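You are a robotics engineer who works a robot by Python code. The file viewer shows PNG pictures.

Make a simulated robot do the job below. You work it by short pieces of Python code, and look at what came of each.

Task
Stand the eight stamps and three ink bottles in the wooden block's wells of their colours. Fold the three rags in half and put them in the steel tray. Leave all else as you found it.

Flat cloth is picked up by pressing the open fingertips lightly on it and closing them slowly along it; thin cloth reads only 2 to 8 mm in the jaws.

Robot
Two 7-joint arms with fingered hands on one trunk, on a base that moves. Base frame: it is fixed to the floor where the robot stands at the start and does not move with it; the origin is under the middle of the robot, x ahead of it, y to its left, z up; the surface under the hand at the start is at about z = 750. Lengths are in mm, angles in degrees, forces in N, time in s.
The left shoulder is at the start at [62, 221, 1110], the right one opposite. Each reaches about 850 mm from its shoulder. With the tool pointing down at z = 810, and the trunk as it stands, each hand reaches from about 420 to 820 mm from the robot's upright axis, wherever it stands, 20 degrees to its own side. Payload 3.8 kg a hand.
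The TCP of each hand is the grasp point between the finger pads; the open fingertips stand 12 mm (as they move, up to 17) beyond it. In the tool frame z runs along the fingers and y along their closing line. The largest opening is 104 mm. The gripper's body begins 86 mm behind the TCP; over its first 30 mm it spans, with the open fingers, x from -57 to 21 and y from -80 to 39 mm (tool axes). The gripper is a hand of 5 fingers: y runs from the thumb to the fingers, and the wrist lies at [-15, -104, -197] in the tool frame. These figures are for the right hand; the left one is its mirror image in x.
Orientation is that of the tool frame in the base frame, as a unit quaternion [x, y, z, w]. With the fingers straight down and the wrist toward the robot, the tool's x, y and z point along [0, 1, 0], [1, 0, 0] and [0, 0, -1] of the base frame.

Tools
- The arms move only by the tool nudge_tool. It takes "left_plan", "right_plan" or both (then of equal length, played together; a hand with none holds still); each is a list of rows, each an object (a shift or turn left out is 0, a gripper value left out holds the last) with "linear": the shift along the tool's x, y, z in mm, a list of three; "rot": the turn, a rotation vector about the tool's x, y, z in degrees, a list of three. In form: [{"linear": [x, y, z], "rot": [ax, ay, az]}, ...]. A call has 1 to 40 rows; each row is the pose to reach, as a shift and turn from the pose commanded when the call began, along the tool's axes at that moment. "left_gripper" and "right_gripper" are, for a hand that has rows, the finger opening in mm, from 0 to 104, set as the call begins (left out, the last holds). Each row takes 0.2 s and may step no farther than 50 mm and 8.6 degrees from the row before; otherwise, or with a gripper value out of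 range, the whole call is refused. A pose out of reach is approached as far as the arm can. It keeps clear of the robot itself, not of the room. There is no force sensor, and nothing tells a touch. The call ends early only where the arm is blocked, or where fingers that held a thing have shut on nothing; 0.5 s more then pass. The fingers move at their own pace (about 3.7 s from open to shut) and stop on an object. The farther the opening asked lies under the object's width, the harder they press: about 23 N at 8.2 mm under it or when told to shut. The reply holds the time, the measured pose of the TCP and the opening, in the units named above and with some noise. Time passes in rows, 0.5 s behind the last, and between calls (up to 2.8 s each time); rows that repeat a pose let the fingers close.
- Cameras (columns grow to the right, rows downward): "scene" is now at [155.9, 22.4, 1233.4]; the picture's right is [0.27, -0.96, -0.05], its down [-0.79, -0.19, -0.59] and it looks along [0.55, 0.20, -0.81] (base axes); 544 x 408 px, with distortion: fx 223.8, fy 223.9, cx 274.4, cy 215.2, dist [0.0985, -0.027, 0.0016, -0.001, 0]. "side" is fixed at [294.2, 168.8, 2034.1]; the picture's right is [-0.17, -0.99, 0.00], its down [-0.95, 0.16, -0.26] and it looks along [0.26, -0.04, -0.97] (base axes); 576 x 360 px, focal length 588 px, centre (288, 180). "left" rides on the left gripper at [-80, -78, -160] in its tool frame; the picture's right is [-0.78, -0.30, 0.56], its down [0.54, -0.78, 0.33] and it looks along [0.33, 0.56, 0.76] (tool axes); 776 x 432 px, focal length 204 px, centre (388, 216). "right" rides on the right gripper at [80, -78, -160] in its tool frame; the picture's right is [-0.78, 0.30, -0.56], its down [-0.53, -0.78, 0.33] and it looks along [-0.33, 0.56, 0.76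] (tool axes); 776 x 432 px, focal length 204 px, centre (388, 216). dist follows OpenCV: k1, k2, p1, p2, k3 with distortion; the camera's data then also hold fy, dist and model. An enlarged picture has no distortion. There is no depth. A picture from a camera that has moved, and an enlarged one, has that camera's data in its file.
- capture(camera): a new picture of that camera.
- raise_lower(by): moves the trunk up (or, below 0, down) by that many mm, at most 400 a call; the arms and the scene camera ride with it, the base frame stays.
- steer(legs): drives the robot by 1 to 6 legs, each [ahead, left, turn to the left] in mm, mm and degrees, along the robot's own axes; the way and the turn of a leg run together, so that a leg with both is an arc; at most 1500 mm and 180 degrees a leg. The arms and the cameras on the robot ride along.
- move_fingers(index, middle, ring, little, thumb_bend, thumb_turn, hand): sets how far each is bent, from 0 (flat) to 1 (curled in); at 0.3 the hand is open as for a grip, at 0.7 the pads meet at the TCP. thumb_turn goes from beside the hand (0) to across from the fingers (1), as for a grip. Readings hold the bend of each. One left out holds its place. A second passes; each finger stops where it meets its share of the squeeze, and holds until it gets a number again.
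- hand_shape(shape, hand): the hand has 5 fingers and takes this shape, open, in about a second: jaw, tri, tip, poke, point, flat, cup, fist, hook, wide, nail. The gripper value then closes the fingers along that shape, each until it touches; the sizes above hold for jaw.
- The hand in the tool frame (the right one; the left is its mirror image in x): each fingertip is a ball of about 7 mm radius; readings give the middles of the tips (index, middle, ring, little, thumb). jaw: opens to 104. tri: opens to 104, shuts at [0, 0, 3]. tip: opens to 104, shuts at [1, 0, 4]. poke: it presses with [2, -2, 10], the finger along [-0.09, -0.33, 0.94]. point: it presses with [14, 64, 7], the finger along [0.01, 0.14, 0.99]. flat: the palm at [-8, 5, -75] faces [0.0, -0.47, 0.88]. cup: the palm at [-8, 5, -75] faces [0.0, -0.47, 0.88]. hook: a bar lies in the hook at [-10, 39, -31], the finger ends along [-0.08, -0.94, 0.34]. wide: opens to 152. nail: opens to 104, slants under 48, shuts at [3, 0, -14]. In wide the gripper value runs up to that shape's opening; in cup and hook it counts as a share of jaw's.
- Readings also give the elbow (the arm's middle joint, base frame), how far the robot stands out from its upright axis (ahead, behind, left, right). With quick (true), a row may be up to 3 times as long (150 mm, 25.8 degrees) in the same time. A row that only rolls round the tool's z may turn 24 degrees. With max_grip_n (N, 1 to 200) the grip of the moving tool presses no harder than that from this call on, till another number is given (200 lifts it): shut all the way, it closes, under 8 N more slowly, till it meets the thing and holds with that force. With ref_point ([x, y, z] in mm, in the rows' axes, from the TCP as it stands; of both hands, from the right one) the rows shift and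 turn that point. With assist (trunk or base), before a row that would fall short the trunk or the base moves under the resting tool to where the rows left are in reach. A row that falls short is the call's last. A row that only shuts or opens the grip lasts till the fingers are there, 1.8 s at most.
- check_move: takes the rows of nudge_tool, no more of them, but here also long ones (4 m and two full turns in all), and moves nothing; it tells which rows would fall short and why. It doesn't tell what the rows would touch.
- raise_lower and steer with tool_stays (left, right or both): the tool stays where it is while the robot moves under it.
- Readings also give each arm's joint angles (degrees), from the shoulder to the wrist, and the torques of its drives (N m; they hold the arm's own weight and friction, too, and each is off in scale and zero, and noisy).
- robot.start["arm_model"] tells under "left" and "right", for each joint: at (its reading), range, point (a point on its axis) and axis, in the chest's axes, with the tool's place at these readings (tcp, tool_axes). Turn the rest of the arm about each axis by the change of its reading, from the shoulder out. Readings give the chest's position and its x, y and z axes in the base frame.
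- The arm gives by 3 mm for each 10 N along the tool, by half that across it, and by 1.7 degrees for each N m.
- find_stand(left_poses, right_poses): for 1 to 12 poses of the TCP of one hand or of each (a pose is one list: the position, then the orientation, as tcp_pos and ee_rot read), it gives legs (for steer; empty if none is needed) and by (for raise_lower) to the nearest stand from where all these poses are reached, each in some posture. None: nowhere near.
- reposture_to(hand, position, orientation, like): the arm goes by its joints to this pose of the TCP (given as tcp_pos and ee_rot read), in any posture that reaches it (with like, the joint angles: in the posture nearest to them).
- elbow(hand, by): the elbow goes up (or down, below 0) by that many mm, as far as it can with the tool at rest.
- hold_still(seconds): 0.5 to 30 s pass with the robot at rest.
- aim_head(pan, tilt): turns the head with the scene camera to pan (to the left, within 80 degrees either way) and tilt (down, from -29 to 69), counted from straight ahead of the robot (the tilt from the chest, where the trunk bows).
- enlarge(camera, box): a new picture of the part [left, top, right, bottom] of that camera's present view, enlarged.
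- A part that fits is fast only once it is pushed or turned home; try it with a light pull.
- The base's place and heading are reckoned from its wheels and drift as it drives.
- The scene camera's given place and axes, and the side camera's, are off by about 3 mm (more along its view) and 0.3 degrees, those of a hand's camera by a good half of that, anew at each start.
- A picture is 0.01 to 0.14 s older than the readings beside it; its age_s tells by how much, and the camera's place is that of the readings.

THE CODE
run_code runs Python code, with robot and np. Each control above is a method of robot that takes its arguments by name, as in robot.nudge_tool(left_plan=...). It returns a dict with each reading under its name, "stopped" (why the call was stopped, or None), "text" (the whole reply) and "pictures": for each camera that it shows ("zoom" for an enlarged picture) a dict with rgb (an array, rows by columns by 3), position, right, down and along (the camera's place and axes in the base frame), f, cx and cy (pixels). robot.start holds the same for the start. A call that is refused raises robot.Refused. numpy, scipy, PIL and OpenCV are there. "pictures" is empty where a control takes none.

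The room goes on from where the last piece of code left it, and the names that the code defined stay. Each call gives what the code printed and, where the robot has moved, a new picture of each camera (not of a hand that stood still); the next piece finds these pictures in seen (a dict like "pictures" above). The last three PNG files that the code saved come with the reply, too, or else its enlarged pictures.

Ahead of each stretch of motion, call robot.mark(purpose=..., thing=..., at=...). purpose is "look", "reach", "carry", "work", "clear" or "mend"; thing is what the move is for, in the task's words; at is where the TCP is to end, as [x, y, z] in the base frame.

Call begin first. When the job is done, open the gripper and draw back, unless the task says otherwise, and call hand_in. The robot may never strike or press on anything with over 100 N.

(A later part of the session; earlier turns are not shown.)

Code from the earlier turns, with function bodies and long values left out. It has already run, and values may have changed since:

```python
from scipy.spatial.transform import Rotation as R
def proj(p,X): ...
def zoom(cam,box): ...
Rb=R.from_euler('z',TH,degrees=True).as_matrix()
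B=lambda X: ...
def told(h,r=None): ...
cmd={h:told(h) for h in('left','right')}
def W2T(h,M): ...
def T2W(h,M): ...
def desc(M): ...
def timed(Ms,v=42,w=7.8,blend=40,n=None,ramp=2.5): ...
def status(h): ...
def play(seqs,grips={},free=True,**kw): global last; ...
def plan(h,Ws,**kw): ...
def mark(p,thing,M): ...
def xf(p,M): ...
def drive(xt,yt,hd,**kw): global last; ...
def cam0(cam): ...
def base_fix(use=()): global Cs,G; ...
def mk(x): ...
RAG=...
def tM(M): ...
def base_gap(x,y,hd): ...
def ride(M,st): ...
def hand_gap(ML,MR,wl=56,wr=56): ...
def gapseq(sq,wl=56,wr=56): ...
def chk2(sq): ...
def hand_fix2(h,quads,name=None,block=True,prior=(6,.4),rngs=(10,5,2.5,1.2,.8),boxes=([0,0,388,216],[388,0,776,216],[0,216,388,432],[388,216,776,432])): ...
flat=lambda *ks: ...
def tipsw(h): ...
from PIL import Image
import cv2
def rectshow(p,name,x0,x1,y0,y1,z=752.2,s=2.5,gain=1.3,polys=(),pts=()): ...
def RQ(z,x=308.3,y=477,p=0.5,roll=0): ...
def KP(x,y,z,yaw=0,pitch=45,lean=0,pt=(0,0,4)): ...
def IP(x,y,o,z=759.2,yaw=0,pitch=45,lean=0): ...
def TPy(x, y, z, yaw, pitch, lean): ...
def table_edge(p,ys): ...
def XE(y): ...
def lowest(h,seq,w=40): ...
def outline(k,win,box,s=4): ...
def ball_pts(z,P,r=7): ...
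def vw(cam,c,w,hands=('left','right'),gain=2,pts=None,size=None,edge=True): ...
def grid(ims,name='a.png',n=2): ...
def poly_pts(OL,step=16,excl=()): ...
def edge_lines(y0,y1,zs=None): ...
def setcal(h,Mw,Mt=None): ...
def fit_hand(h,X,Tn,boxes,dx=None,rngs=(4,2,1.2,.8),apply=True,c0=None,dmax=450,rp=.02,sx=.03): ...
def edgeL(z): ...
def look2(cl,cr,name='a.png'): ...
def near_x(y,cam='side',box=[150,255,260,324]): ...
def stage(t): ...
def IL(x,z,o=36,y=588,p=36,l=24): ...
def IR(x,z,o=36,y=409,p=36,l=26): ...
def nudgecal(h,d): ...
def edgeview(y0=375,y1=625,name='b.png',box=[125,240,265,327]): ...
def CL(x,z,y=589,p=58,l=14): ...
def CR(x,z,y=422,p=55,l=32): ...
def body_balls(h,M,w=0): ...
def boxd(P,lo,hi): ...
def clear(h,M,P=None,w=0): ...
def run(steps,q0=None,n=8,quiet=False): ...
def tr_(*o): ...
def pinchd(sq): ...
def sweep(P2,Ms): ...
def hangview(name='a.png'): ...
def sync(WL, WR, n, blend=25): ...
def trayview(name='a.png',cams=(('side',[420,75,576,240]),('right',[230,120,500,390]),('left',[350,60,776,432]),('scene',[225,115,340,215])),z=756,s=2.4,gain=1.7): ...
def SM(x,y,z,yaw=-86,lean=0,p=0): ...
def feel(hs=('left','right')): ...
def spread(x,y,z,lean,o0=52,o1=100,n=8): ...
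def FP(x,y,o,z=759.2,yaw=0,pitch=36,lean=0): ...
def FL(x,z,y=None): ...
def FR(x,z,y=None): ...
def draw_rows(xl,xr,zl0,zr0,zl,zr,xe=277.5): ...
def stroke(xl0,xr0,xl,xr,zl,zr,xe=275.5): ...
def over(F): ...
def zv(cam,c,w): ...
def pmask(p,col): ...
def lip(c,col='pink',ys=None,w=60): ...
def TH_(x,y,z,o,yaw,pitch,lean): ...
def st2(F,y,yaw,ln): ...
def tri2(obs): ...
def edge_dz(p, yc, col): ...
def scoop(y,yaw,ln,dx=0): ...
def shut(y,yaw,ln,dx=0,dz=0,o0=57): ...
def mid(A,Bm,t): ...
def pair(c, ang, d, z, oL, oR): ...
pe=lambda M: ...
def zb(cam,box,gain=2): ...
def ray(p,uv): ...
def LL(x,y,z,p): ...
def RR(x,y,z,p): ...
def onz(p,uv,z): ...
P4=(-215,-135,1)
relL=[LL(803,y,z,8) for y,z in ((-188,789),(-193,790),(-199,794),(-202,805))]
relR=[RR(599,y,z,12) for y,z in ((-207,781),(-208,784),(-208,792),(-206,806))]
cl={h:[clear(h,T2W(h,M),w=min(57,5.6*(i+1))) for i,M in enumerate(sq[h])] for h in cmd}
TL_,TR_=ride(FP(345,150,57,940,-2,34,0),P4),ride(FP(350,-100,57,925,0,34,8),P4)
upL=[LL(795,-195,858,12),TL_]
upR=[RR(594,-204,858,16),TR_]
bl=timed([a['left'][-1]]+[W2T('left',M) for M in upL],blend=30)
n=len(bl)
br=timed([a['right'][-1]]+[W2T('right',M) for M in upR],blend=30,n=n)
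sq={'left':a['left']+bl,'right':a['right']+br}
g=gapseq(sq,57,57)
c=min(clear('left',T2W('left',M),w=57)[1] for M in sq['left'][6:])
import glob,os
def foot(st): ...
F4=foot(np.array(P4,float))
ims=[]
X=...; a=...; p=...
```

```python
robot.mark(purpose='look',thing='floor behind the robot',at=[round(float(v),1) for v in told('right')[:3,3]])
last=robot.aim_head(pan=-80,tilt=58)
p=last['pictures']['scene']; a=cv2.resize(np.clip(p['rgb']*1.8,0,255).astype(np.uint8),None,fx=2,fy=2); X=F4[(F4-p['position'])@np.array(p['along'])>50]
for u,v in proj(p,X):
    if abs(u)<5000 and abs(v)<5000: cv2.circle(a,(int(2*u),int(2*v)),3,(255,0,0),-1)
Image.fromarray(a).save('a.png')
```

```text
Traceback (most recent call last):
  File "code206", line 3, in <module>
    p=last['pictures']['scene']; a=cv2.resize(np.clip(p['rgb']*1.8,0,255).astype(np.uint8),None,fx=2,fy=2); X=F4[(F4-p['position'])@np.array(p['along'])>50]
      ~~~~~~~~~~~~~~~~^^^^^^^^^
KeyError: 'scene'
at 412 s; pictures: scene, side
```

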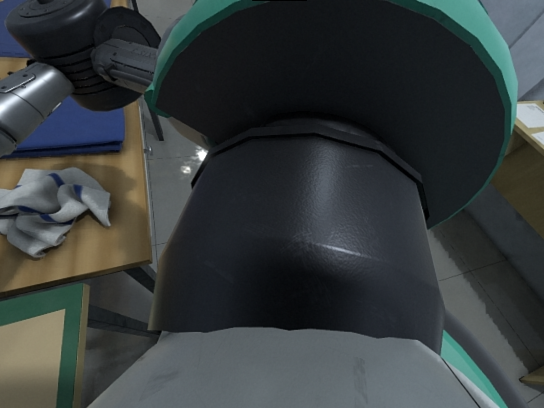

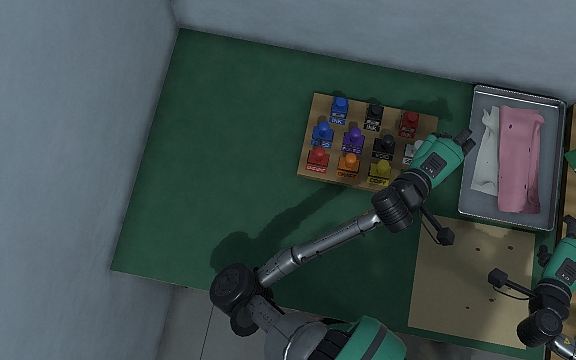

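```python
p=robot.capture(camera='scene')['pictures']['scene']; a=cv2.resize(np.clip(p['rgb']*2.0,0,255).astype(np.uint8),None,fx=2.5,fy=2.5); X=F4[(F4-p['position'])@np.array(p['along'])>50]
for u,v in proj(p,X):
    if abs(u)<5000 and abs(v)<5000: cv2.circle(a,(int(2.5*u),int(2.5*v)),3,(255,0,0),-1)
for x in range(-1400,300,200):
    for y in range(-1600,200,200):
        X=np.array([B([x,y,0])])
        d=(X[0]-p['position']); 
        if d@np.array(p['along'])/np.linalg.norm(d)>.55:
            u,v=proj(p,X)[0]*2.5; cv2.circle(a,(int(u),int(v)),2,(255,255,0),-1); cv2.putText(a,f'{x//100},{y//100}',(int(u)+3,int(v)),0,.4,(255,255,0))
Image.fromarray(a).save('a.png')
```

```text
at 412 s; pictures: a.png
```

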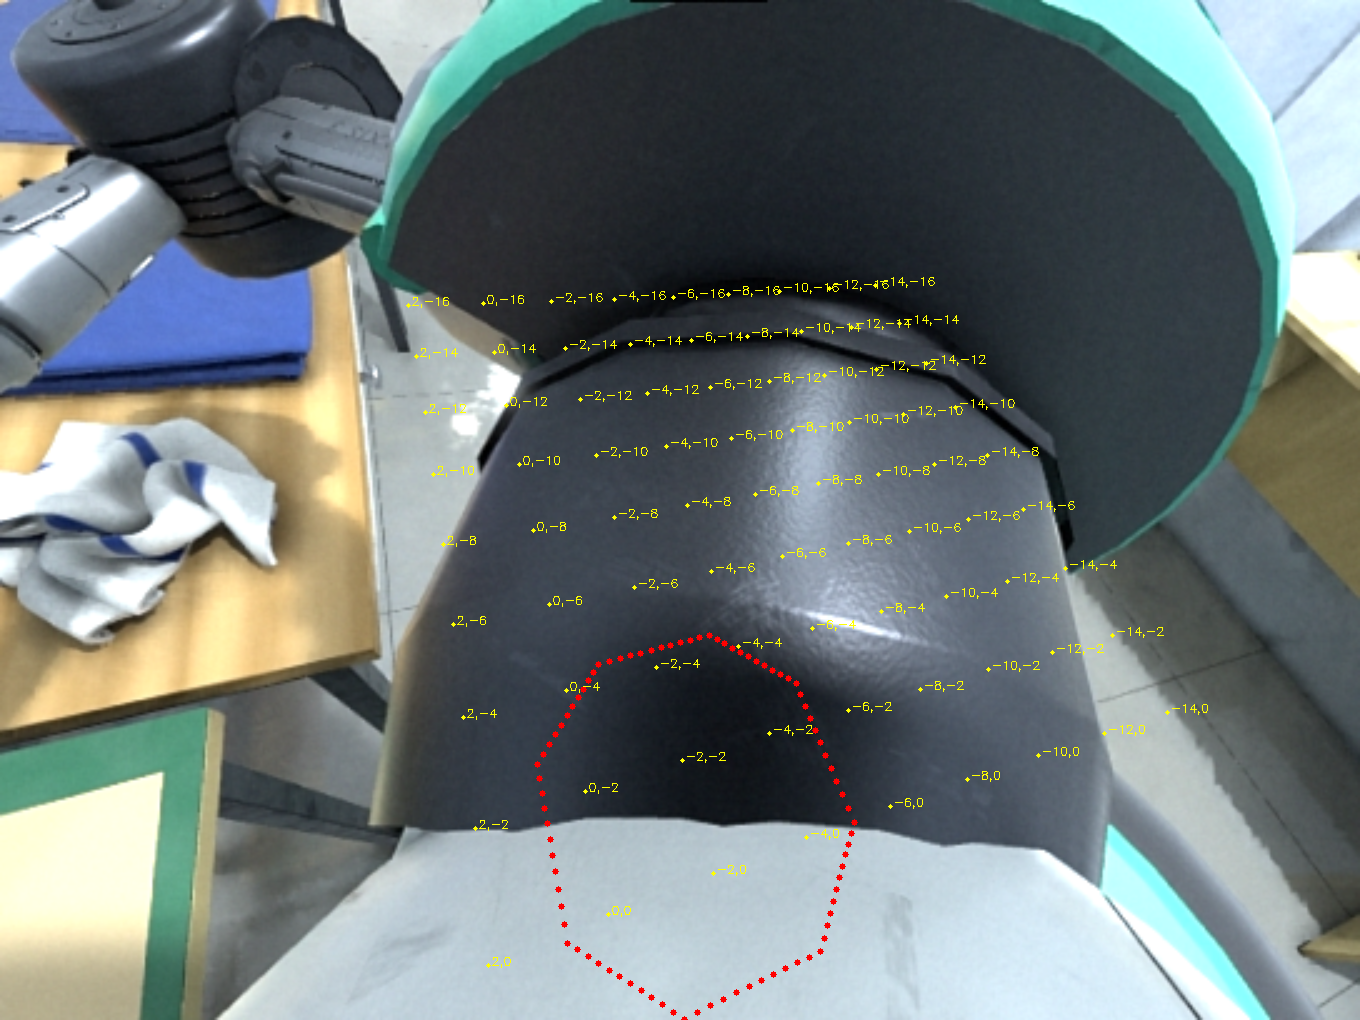

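```python
P4=(-215,-122,1)
HR=FP(317,-101,57,778,0,36,3)
mark('reach','tan rag',W2T('right',HR))
last=robot.aim_head(pan=15.8,tilt=43.9)
sweep(P4,[T2W(h,told(h)) for h in cmd])
drive(*P4)
ps=base_fix()
for h in cmd: print(status(h))
p=xf(zoom('side',[400,200,550,355]),cam0('side')); Image.fromarray(rectshow(p,'',250,560,-250,50,s=3,polys=[RAG['tan'],[(XE(60),60),(XE(-260),-260)]],gain=1.4)).save('a.png')
```

```text
[[622, 14], [576, 49], [527, 81], [477, 108], [424, 131], [369, 150], [313, 163]]
[[505, -209], [479, -182], [450, -158], [419, -136], [386, -117], [352, -101], [317, -87]]
t 416.6 None stand [-213.68 -118.09] 0.32456307434043064
base fix [-1.   2.1 -0.9] [-0.27 -0.06 -0.18] 0.15 [135]
left world [312.8 164.6 925.3  -2.5  33.8  -1.4] grip 57.1 err [0. 0. 0.] [0. 0. 0.] q [2, 44, 8, 134, 22, -52, 28] elbow [-156.  308.  900.]
right world [316.1 -89.  909.5  -0.9  34.    7.5] grip 57.1 err [0. 0. 0.] [0. 0. 0.] q [86, 29, -95, 121, 1, -86, 99] elbow [ 117. -455. 1035.]
at 417 s; pictures: scene, right, left, side, a.png
```

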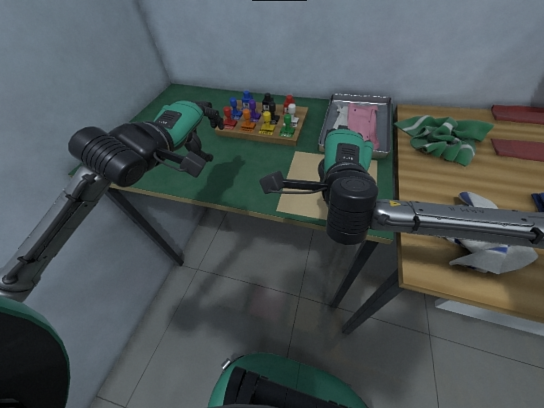

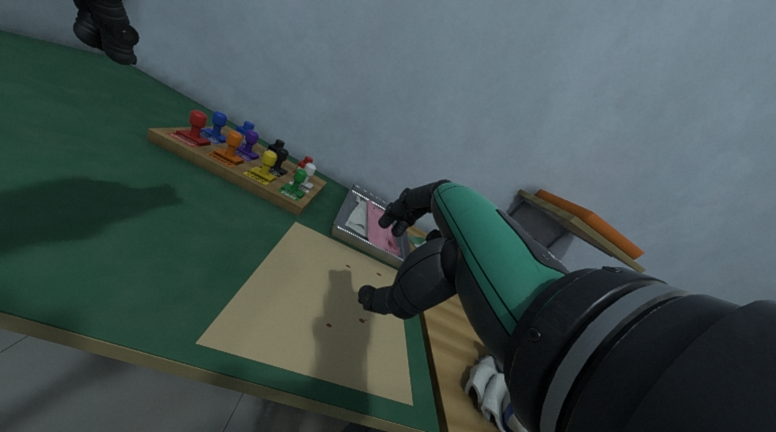

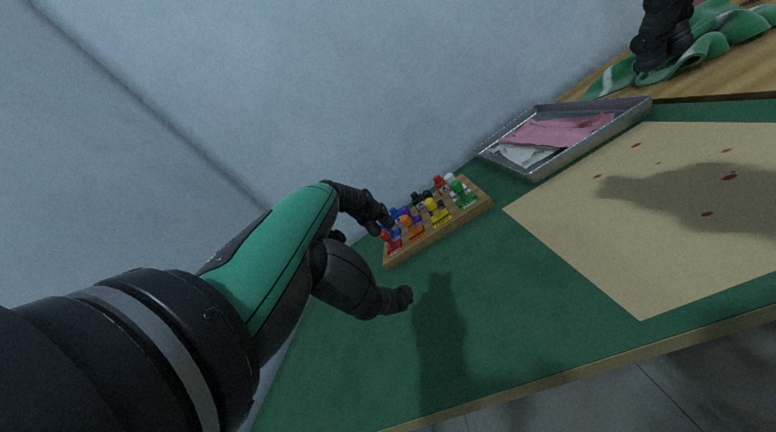

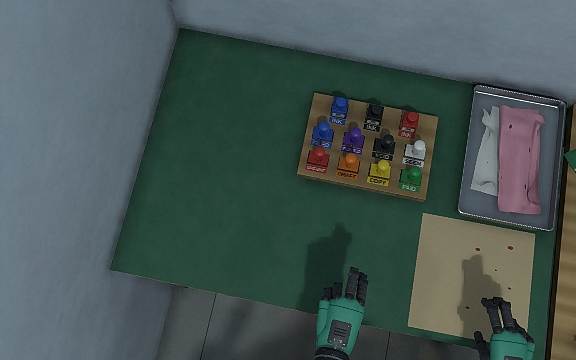

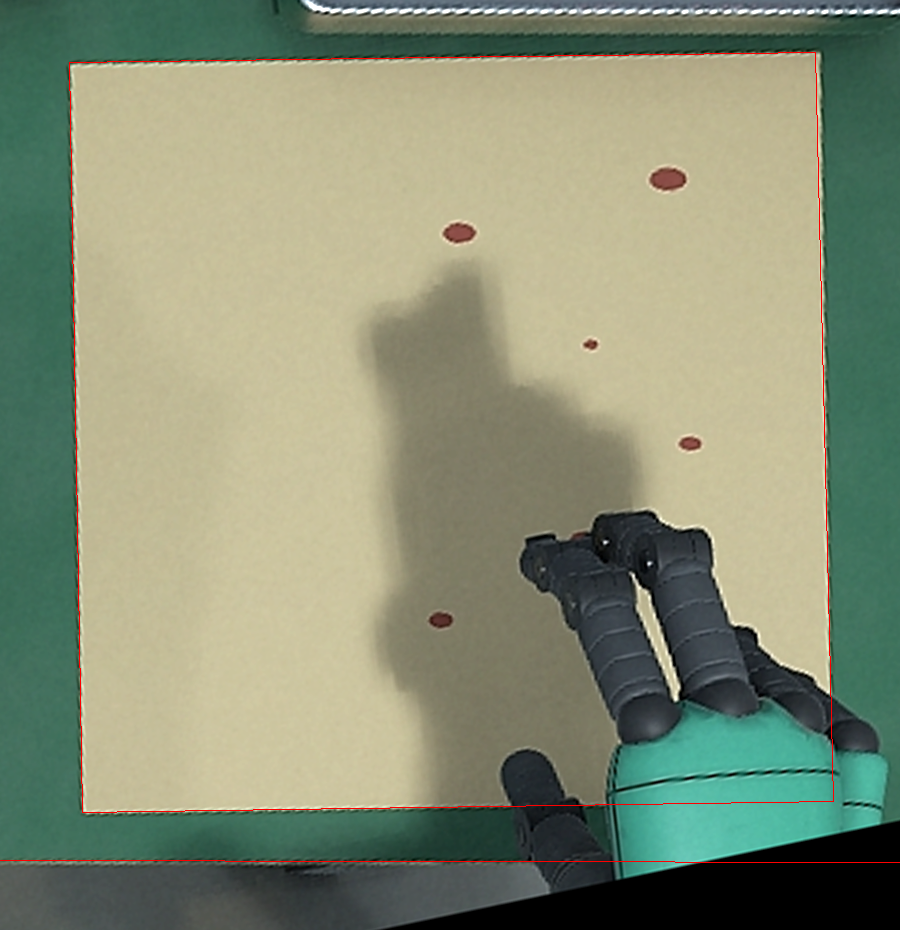

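```python
hand_fix2('right',flat('tan'),block=True); hand_fix2('left',flat('tan'),block=True)
def FM(x,z,y=-104): return KP(x,y,z,0,36,1,(0,59,3.5))
sq={'right':plan('right',[FM(348,860,-100),FM(350,777)],blend=30,n=9)}
gL=T2W('left',cmd['left'])
print(min(hand_gap(gL,T2W('right',M),57,104) for M in sq['right']),lowest('right',sq['right'],104),lowest('right',sq['right'],80),[lowest('right',[M],min(104,57+5.6*i))[0] for i,M in enumerate(sq['right'])])
chk2(sq)
```

```text
right visual [321.7 -87.6 911.1  -0.9  33.9   7.5] change [5.6 1.4 1.6] rot [ 0.07  0.09 -0.04] res 0.05 261 off [-4.5  3.7 -6.1]
left visual [317.9 163.6 925.4  -2.7  33.8  -1.2] change [ 5.1 -1.   0.1] rot [ 0.18 -0.03 -0.05] res 0.09 258 off [3.2 5.4 4.2]
60 [109, 94, 70, 47, 26, 14, 14, 19, 17] [115, 100, 76, 51, 27, 6, 4, 8, 10] [122, 105, 80, 53, 27, 7, 8, 16, 16]
check: every row is in reach
at 417 s; pictures: scene, side, 1596_zoom.png, 1597_zoom.png, 1598_zoom.png
```

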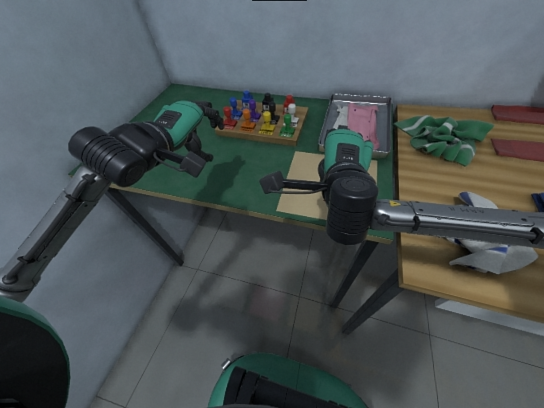

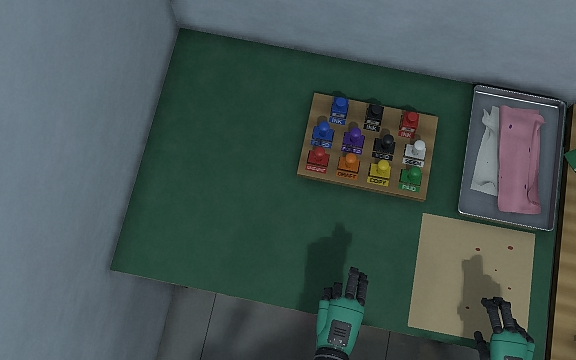

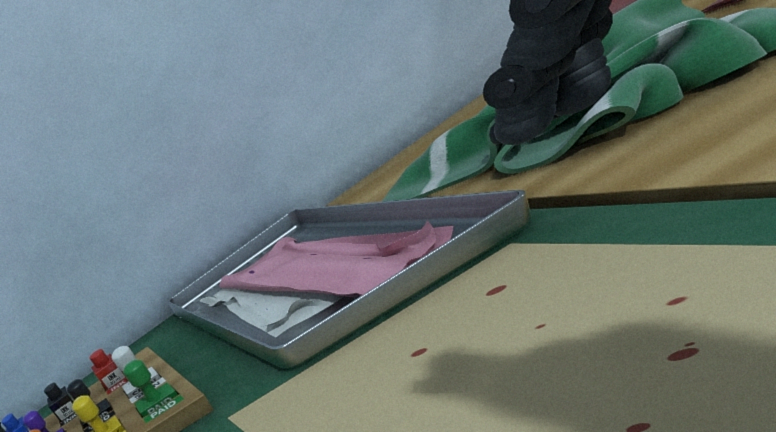

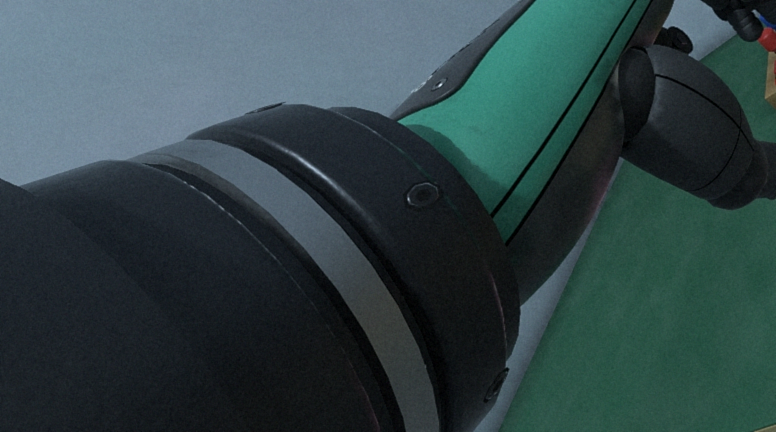

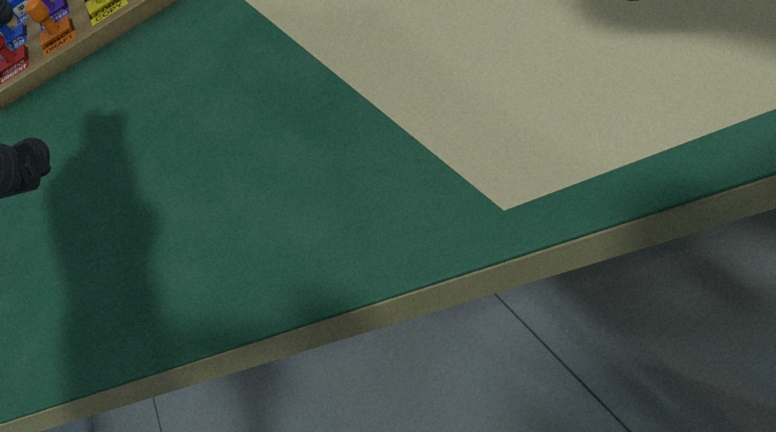

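```python
sq={'right':plan('right',[FM(338,850,-101),FM(339,800),FM(349,775)],blend=20,n=9)}
print([lowest('right',[M],min(104,57+5.6*i))[0] for i,M in enumerate(sq['right'])])
mark('reach','tan rag',sq['right'][-1])
play(sq,{'right':104})
hand_fix2('right',flat('tan'),block=True,rngs=(6,3,2,1.2,.8))
tq1={h:np.array(last[h+'_joint torques']) for h in cmd}; feel(('right',))
grid([vw('right',[345,-104,760],60,gain=1.7,hands=('right',)),vw('left',[345,-104,760],45,gain=2,hands=('right',))],'a.png')
def tanview(name='b.png'):
    p=xf(zoom('side',[400,200,550,359]),cam0('side')); a=rectshow(p,'',240,560,-250,50,s=3,polys=[RAG['tan'],[(XE(60),60),(XE(-260),-260)]],gain=1.4)
    p=xf(zoom('left',[380,60,776,330]),cam0('left')); b=rectshow(p,'',240,560,-250,50,s=3,polys=[RAG['tan'],[(XE(60),60),(XE(-260),-260)]],gain=1.9)
    Image.fromarray(np.concatenate([a,b],1)).save(name)
tanview()
```

```text
[122, 105, 79, 53, 31, 17, 16, 17, 14]
t 418.7 n 9 stopped None
right world [ 300.2 -103.1  742.9    0.    35.8    0.9] grip 102.3 err [ 1.3  0.6 -0.3] [-0.1  0.2 -0.1] q [72, 22, -110, 105, -18, -87, 111] elbow [  99. -425.  966.]
right visual [ 297.7 -104.   744.     0.1   35.8    1.3] change [-2.5 -1.   1.1] rot [ 0.29 -0.04  0.3 ] res 0.09 187 off [-1.8  3.7 -7.2]
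right F [0. 0. 0.] err [0.3 0.1 0. ] w 102.3 tips [[347.4, -94.7, 776.1], [348.1, -112.5, 775.5], [250.2, -103.7, 707.4]]
at 419 s; pictures: scene, right, side, a.png, b.png
```

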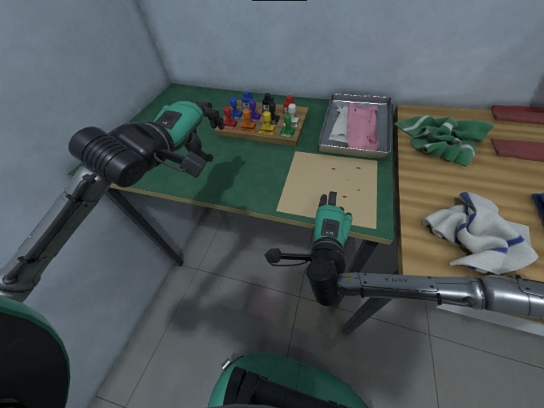

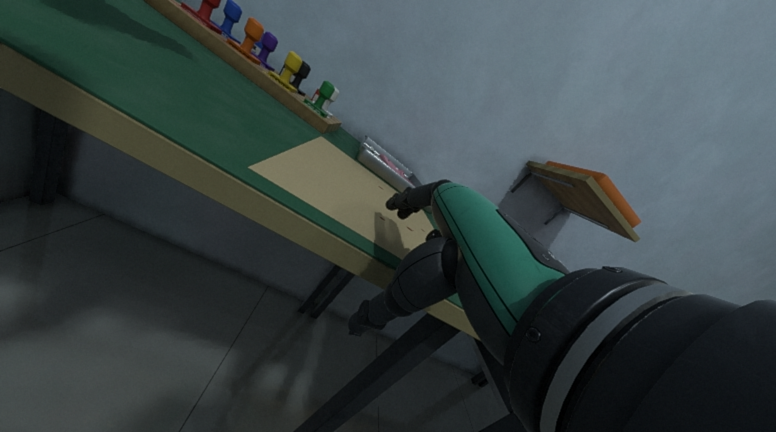

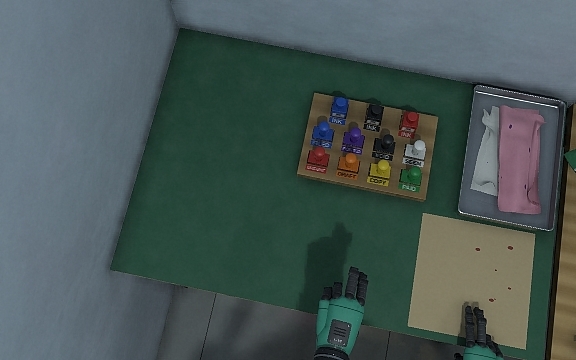

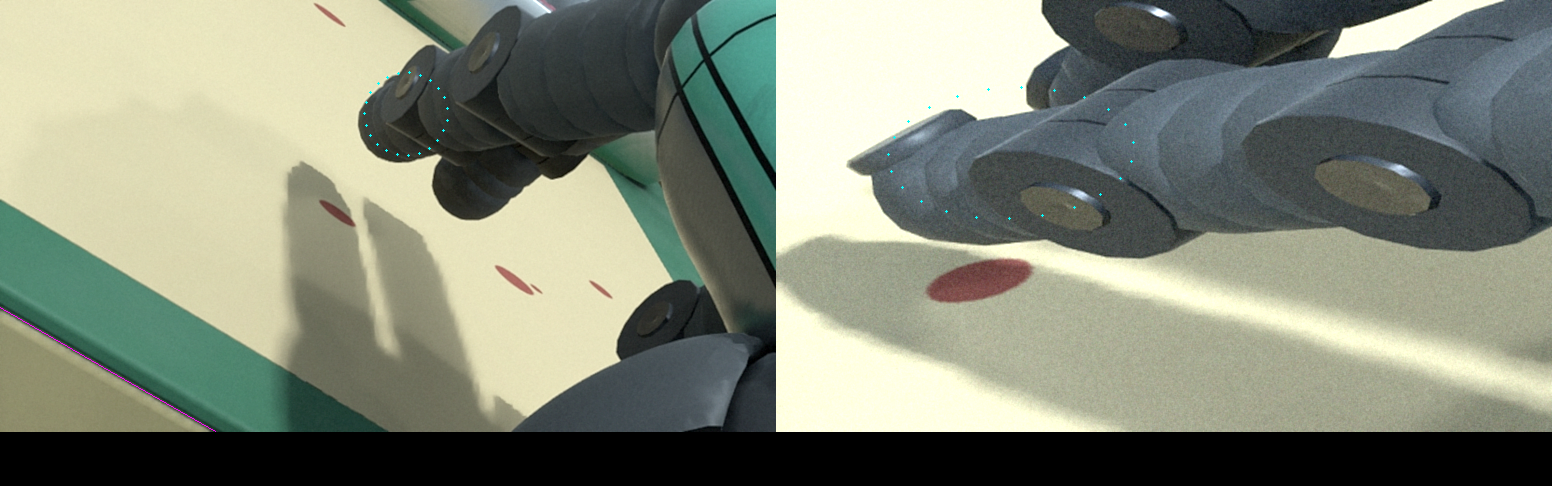

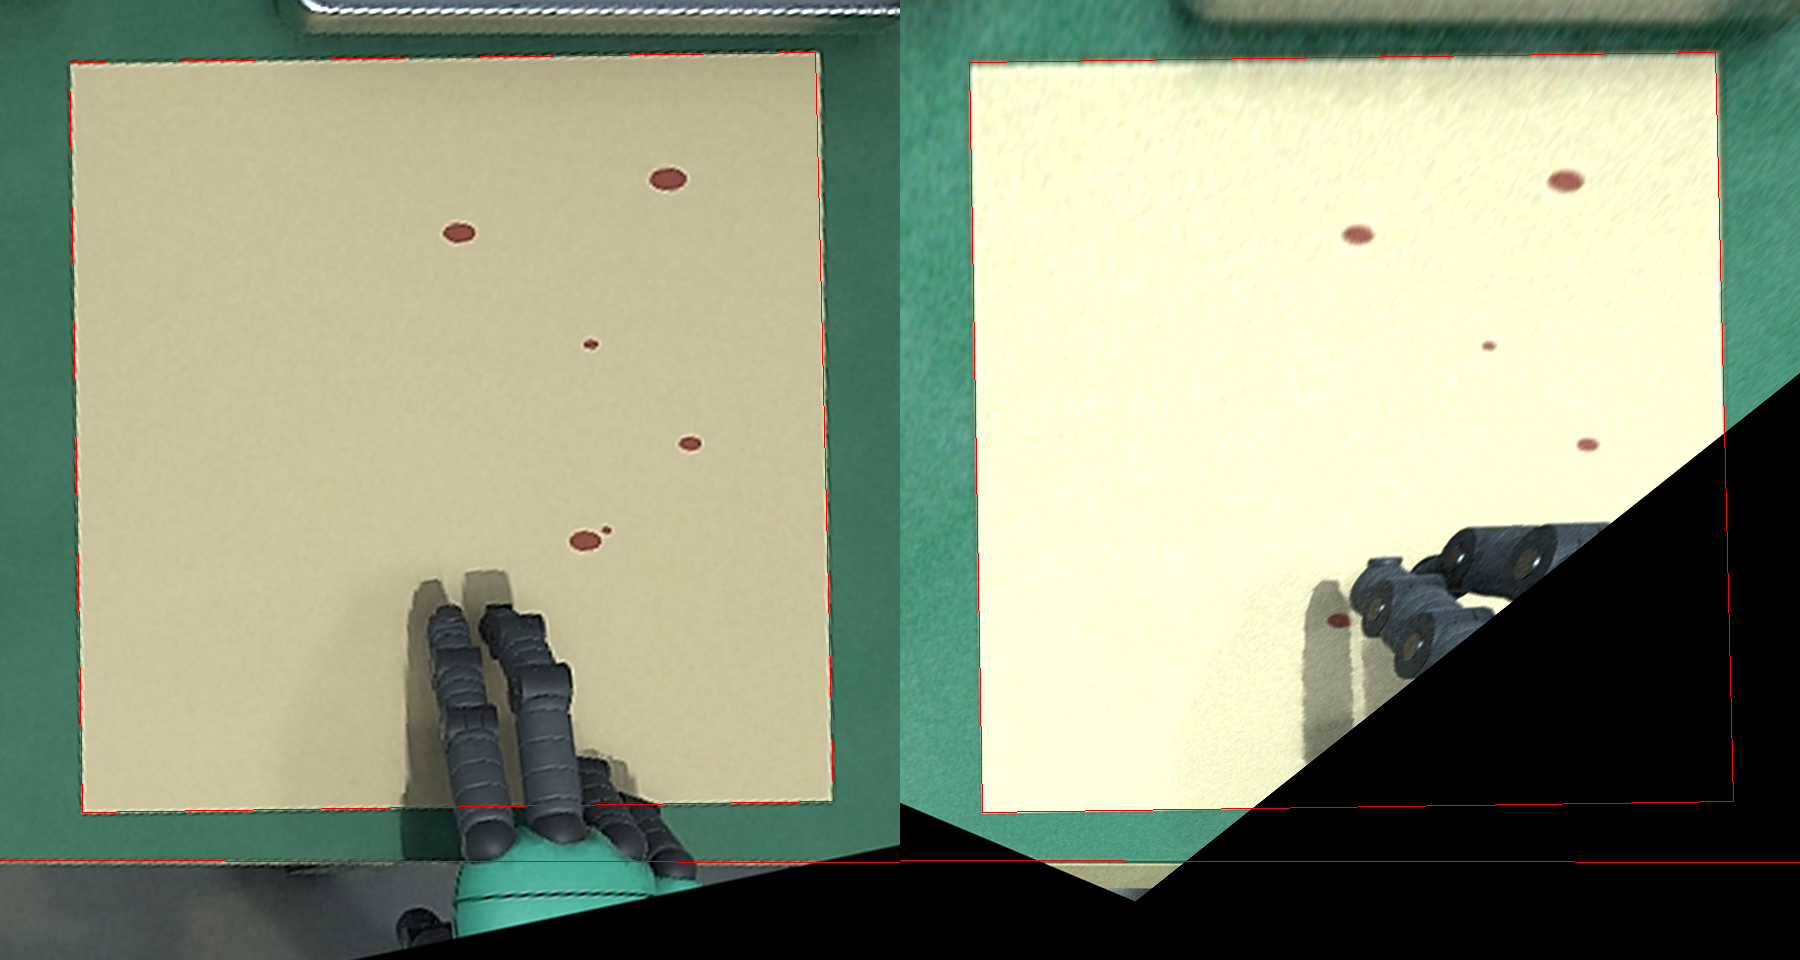

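```python
nudgecal('right',[0,0,-1.3])
sq={'right':[W2T('right',FM(x,z)) for x,z in ((349,768),(350,760),(350,756.2),(348,756),(342,756),(335,756))]}
mark('work','tan rag',sq['right'][-1])
play(sq); feel(('right',)); tanview()
```

```text
t 420.4 n 6 stopped None
right world [ 285.9 -103.8  727.1    0.3   36.1    1.1] grip 102.3 err [ 0.8 -0.   2.9] [-0.1 -0.1  0.2] q [71, 22, -112, 104, -20, -88, 112] elbow [  95. -421.  956.]
right F [ 1.  -0.9  7.3] err [0.7 0.3 2.9] w 102.3 tips [[335.7, -94.0, 759.9], [338.3, -112.7, 760.7], [238.6, -103.6, 690.3]]
at 420 s; pictures: scene, right, side, b.png
```

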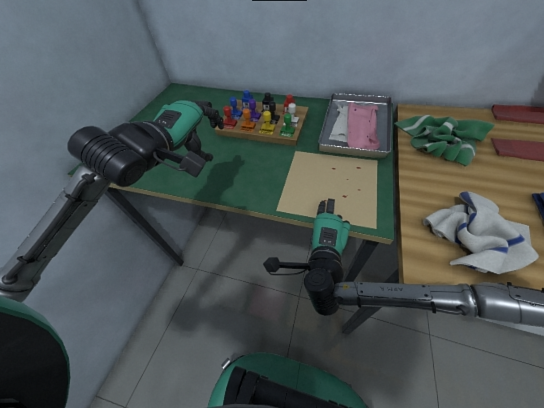

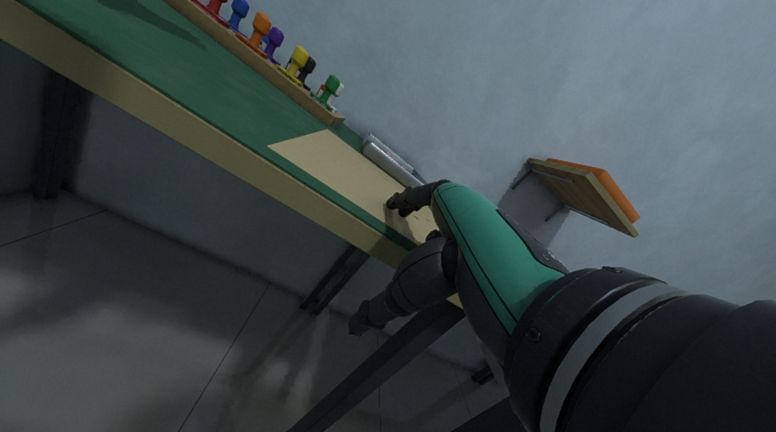

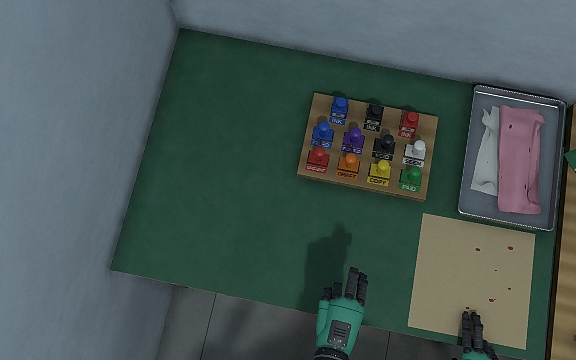

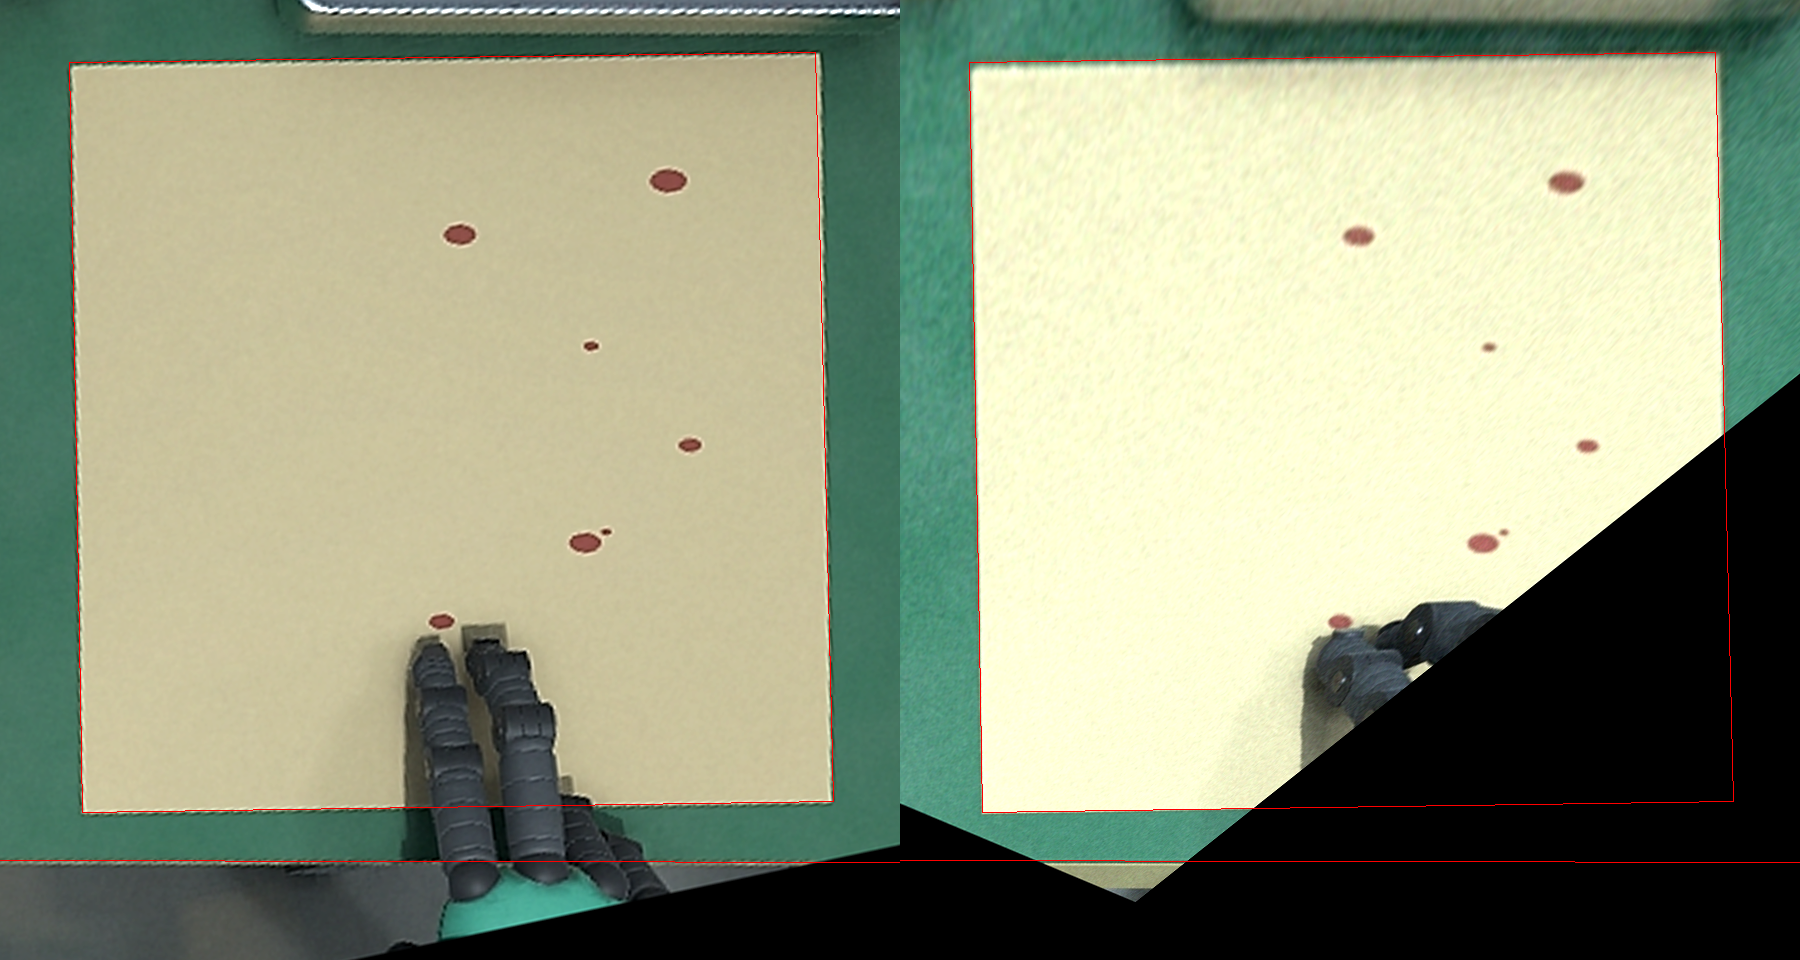

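```python
z1,a1=zb('right',[365,170,475,232],2.2); z2,a2=zb('right',[370,215,480,277],2.4)
grid([a1,a2,vw('left',[335,-104,758],45,gain=1.7,hands=('right',)),vw('scene',[310,-115,760],22,gain=1.6,hands=('right',))],'a.png')
print(tipsw('right'),last['right_fingertips'])
```

```text
[[335.7, -94.0, 759.9], [338.3, -112.7, 760.7], [247.4, -129.8, 767.3], [243.4, -141.0, 772.1], [238.6, -103.6, 690.3]] [[9.5, 59.6, 3.0], [-9.2, 62.1, 3.5], [-24.9, -7.6, -55.7], [-36.0, -8.0, -62.2], [0.4, -59.9, 1.9]]
at 420 s; pictures: a.png
```

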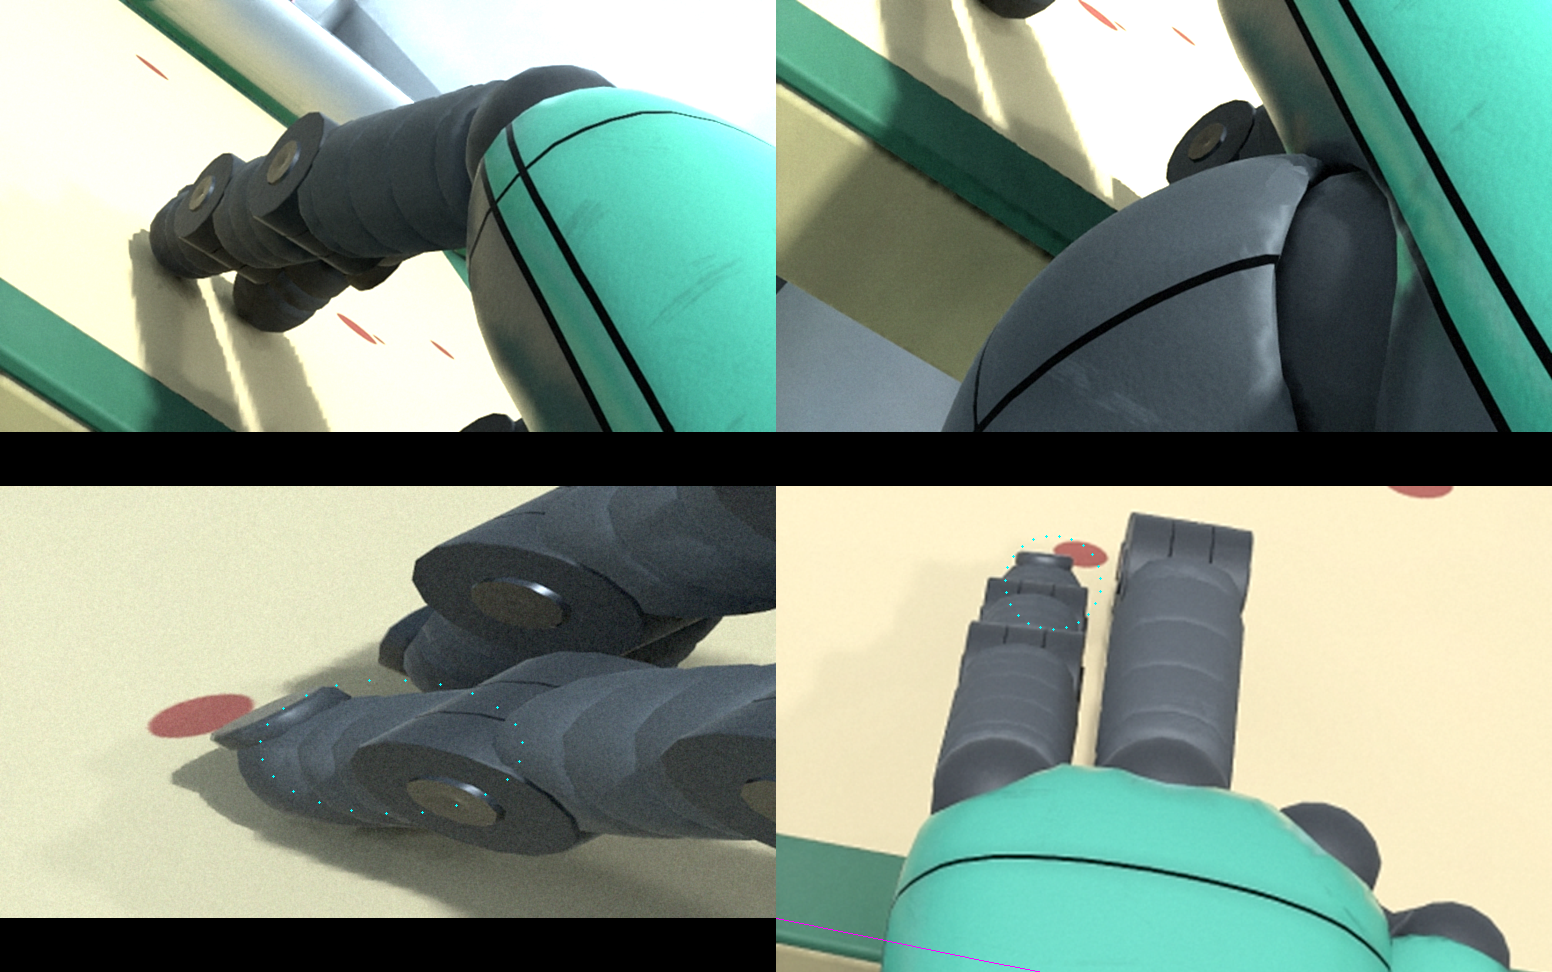

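```python
def FI(x,z,y=-101,ln=-16): return KP(x,y,z,0,38,ln,(9.5,59.3,3))
Ws=[FI(336,763,-95,-1),FI(340,767,-97,-7),FI(345,767,-99,-13),FI(348,763),FI(349,758),FI(349,755.3),FI(347,755),FI(341,755),FI(334,755)]
sq={'right':[W2T('right',M) for M in Ws]}
print(lowest('right',sq['right'],104),min(hand_gap(gL,M,57,104) for M in Ws))
V=tM(Ws[-1]); print([(V@[*t,1])[:3].round(1).tolist() for t in last['right_fingertips']])
if chk2(sq):
    mark('mend','tan rag',sq['right'][-1])
    play(sq); feel(('right',)); tanview()
```

```text
[2, 7, 7, 3, -2, -5, -5, -5, -5] 179
[[334.2, -101.0, 755.2], [333.3, -119.1, 760.4], [240.7, -117.9, 765.7], [234.7, -126.8, 772.8], [237.9, -109.4, 684.4]]
check: every row is in reach
t 422.8 n 9 stopped None
right world [ 285.6 -109.3  725.    -0.3   36.6  -15.6] grip 104.0 err [ 1.7 -0.6  2.1] [ 0.3 -0.5  0.1] q [68, 11, -111, 95, -17, -103, 103] elbow [  95. -370.  941.]
right F [ 3.  -1.   5.5] err [1.8 0.1 2.1] w 104.0 tips [[336.4, -102.5, 760.0], [332.4, -119.1, 760.9], [239.9, -109.1, 686.3]]
at 423 s; pictures: scene, right, side, b.png
```

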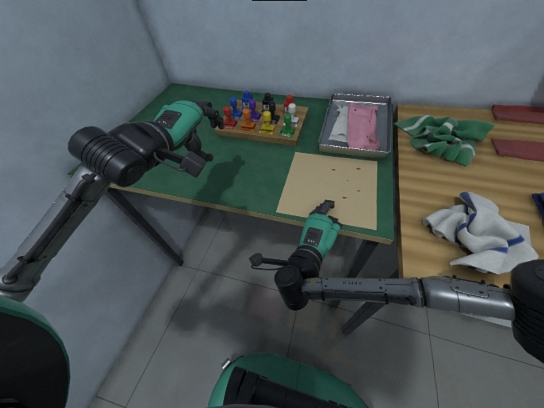

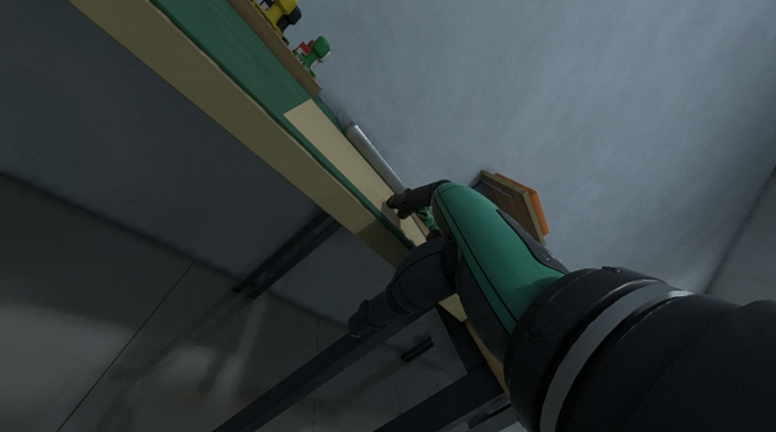

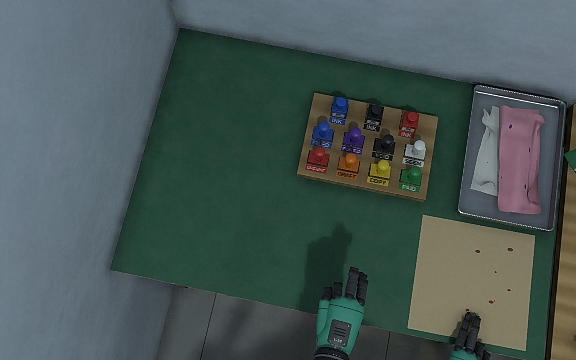

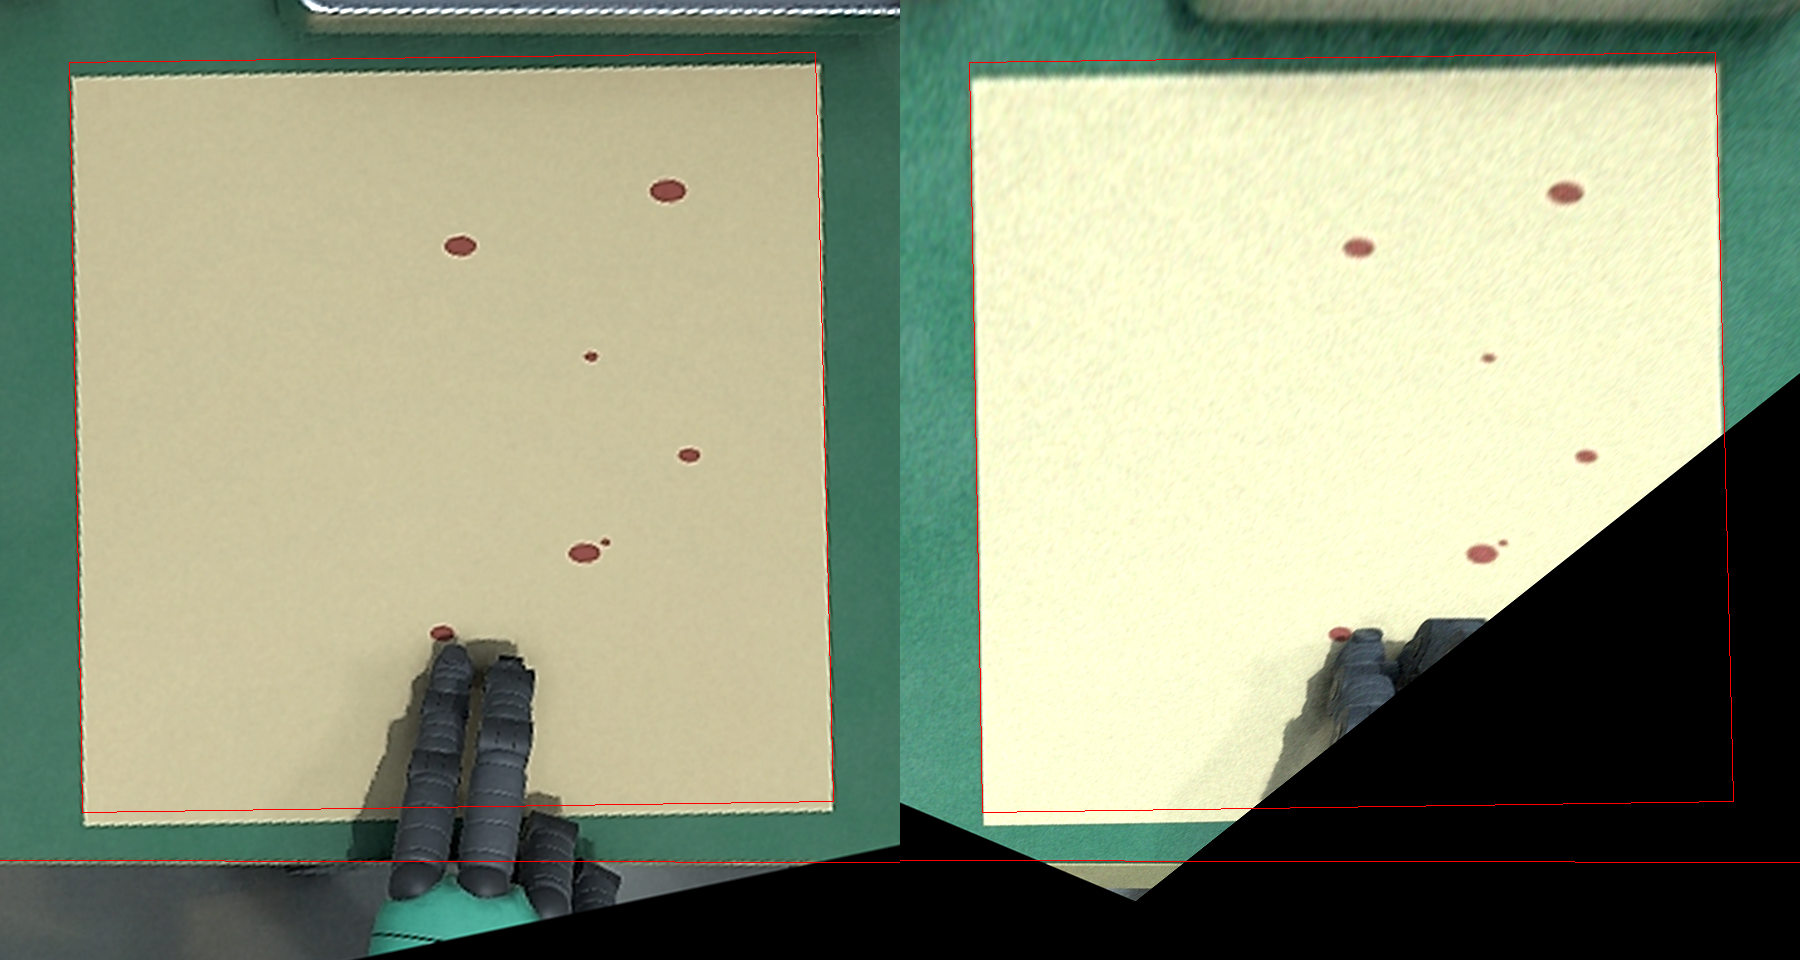

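```python
Ws=[FI(333,756,-101,-20),FI(330,756.3,-101,-24),FI(324,756.3,-101,-26),FI(317,756.3,-101,-26),FI(311,756.3,-101,-26),FI(308,756.3,-101,-26)]
sq={'right':[W2T('right',M) for M in Ws]}
V=tM(Ws[-1]); print([(V@[*t,1])[:3].round(1).tolist() for t in last['right_fingertips']],(V@[84,-85,-169,1]).round())
if chk2(sq):
    mark('work','tan rag',sq['right'][-1])
    play(sq); feel(('right',)); tanview()
```

```text
[[308.7, -102.0, 758.9], [303.0, -117.8, 762.2], [214.7, -107.0, 768.3], [206.6, -113.3, 776.8], [211.0, -108.7, 686.8]] [119.  41. 764.   1.]
check: every row is in reach
t 424.5 n 6 stopped None
right world [ 258.4 -108.2  727.    -0.5   33.9  -25.9] grip 103.7 err [ 1.3 -0.4  1.8] [ 0.1 -0.6 -0.2] q [58, 7, -104, 90, -26, -111, 90] elbow [  67. -346.  905.]
right F [ 6.7 -2.2  5.9] err [1.3 0.  1.8] w 103.7 tips [[309.0, -100.9, 758.9], [304.0, -118.2, 764.3], [212.7, -108.3, 688.2]]
at 425 s; pictures: scene, right, side, b.png
```

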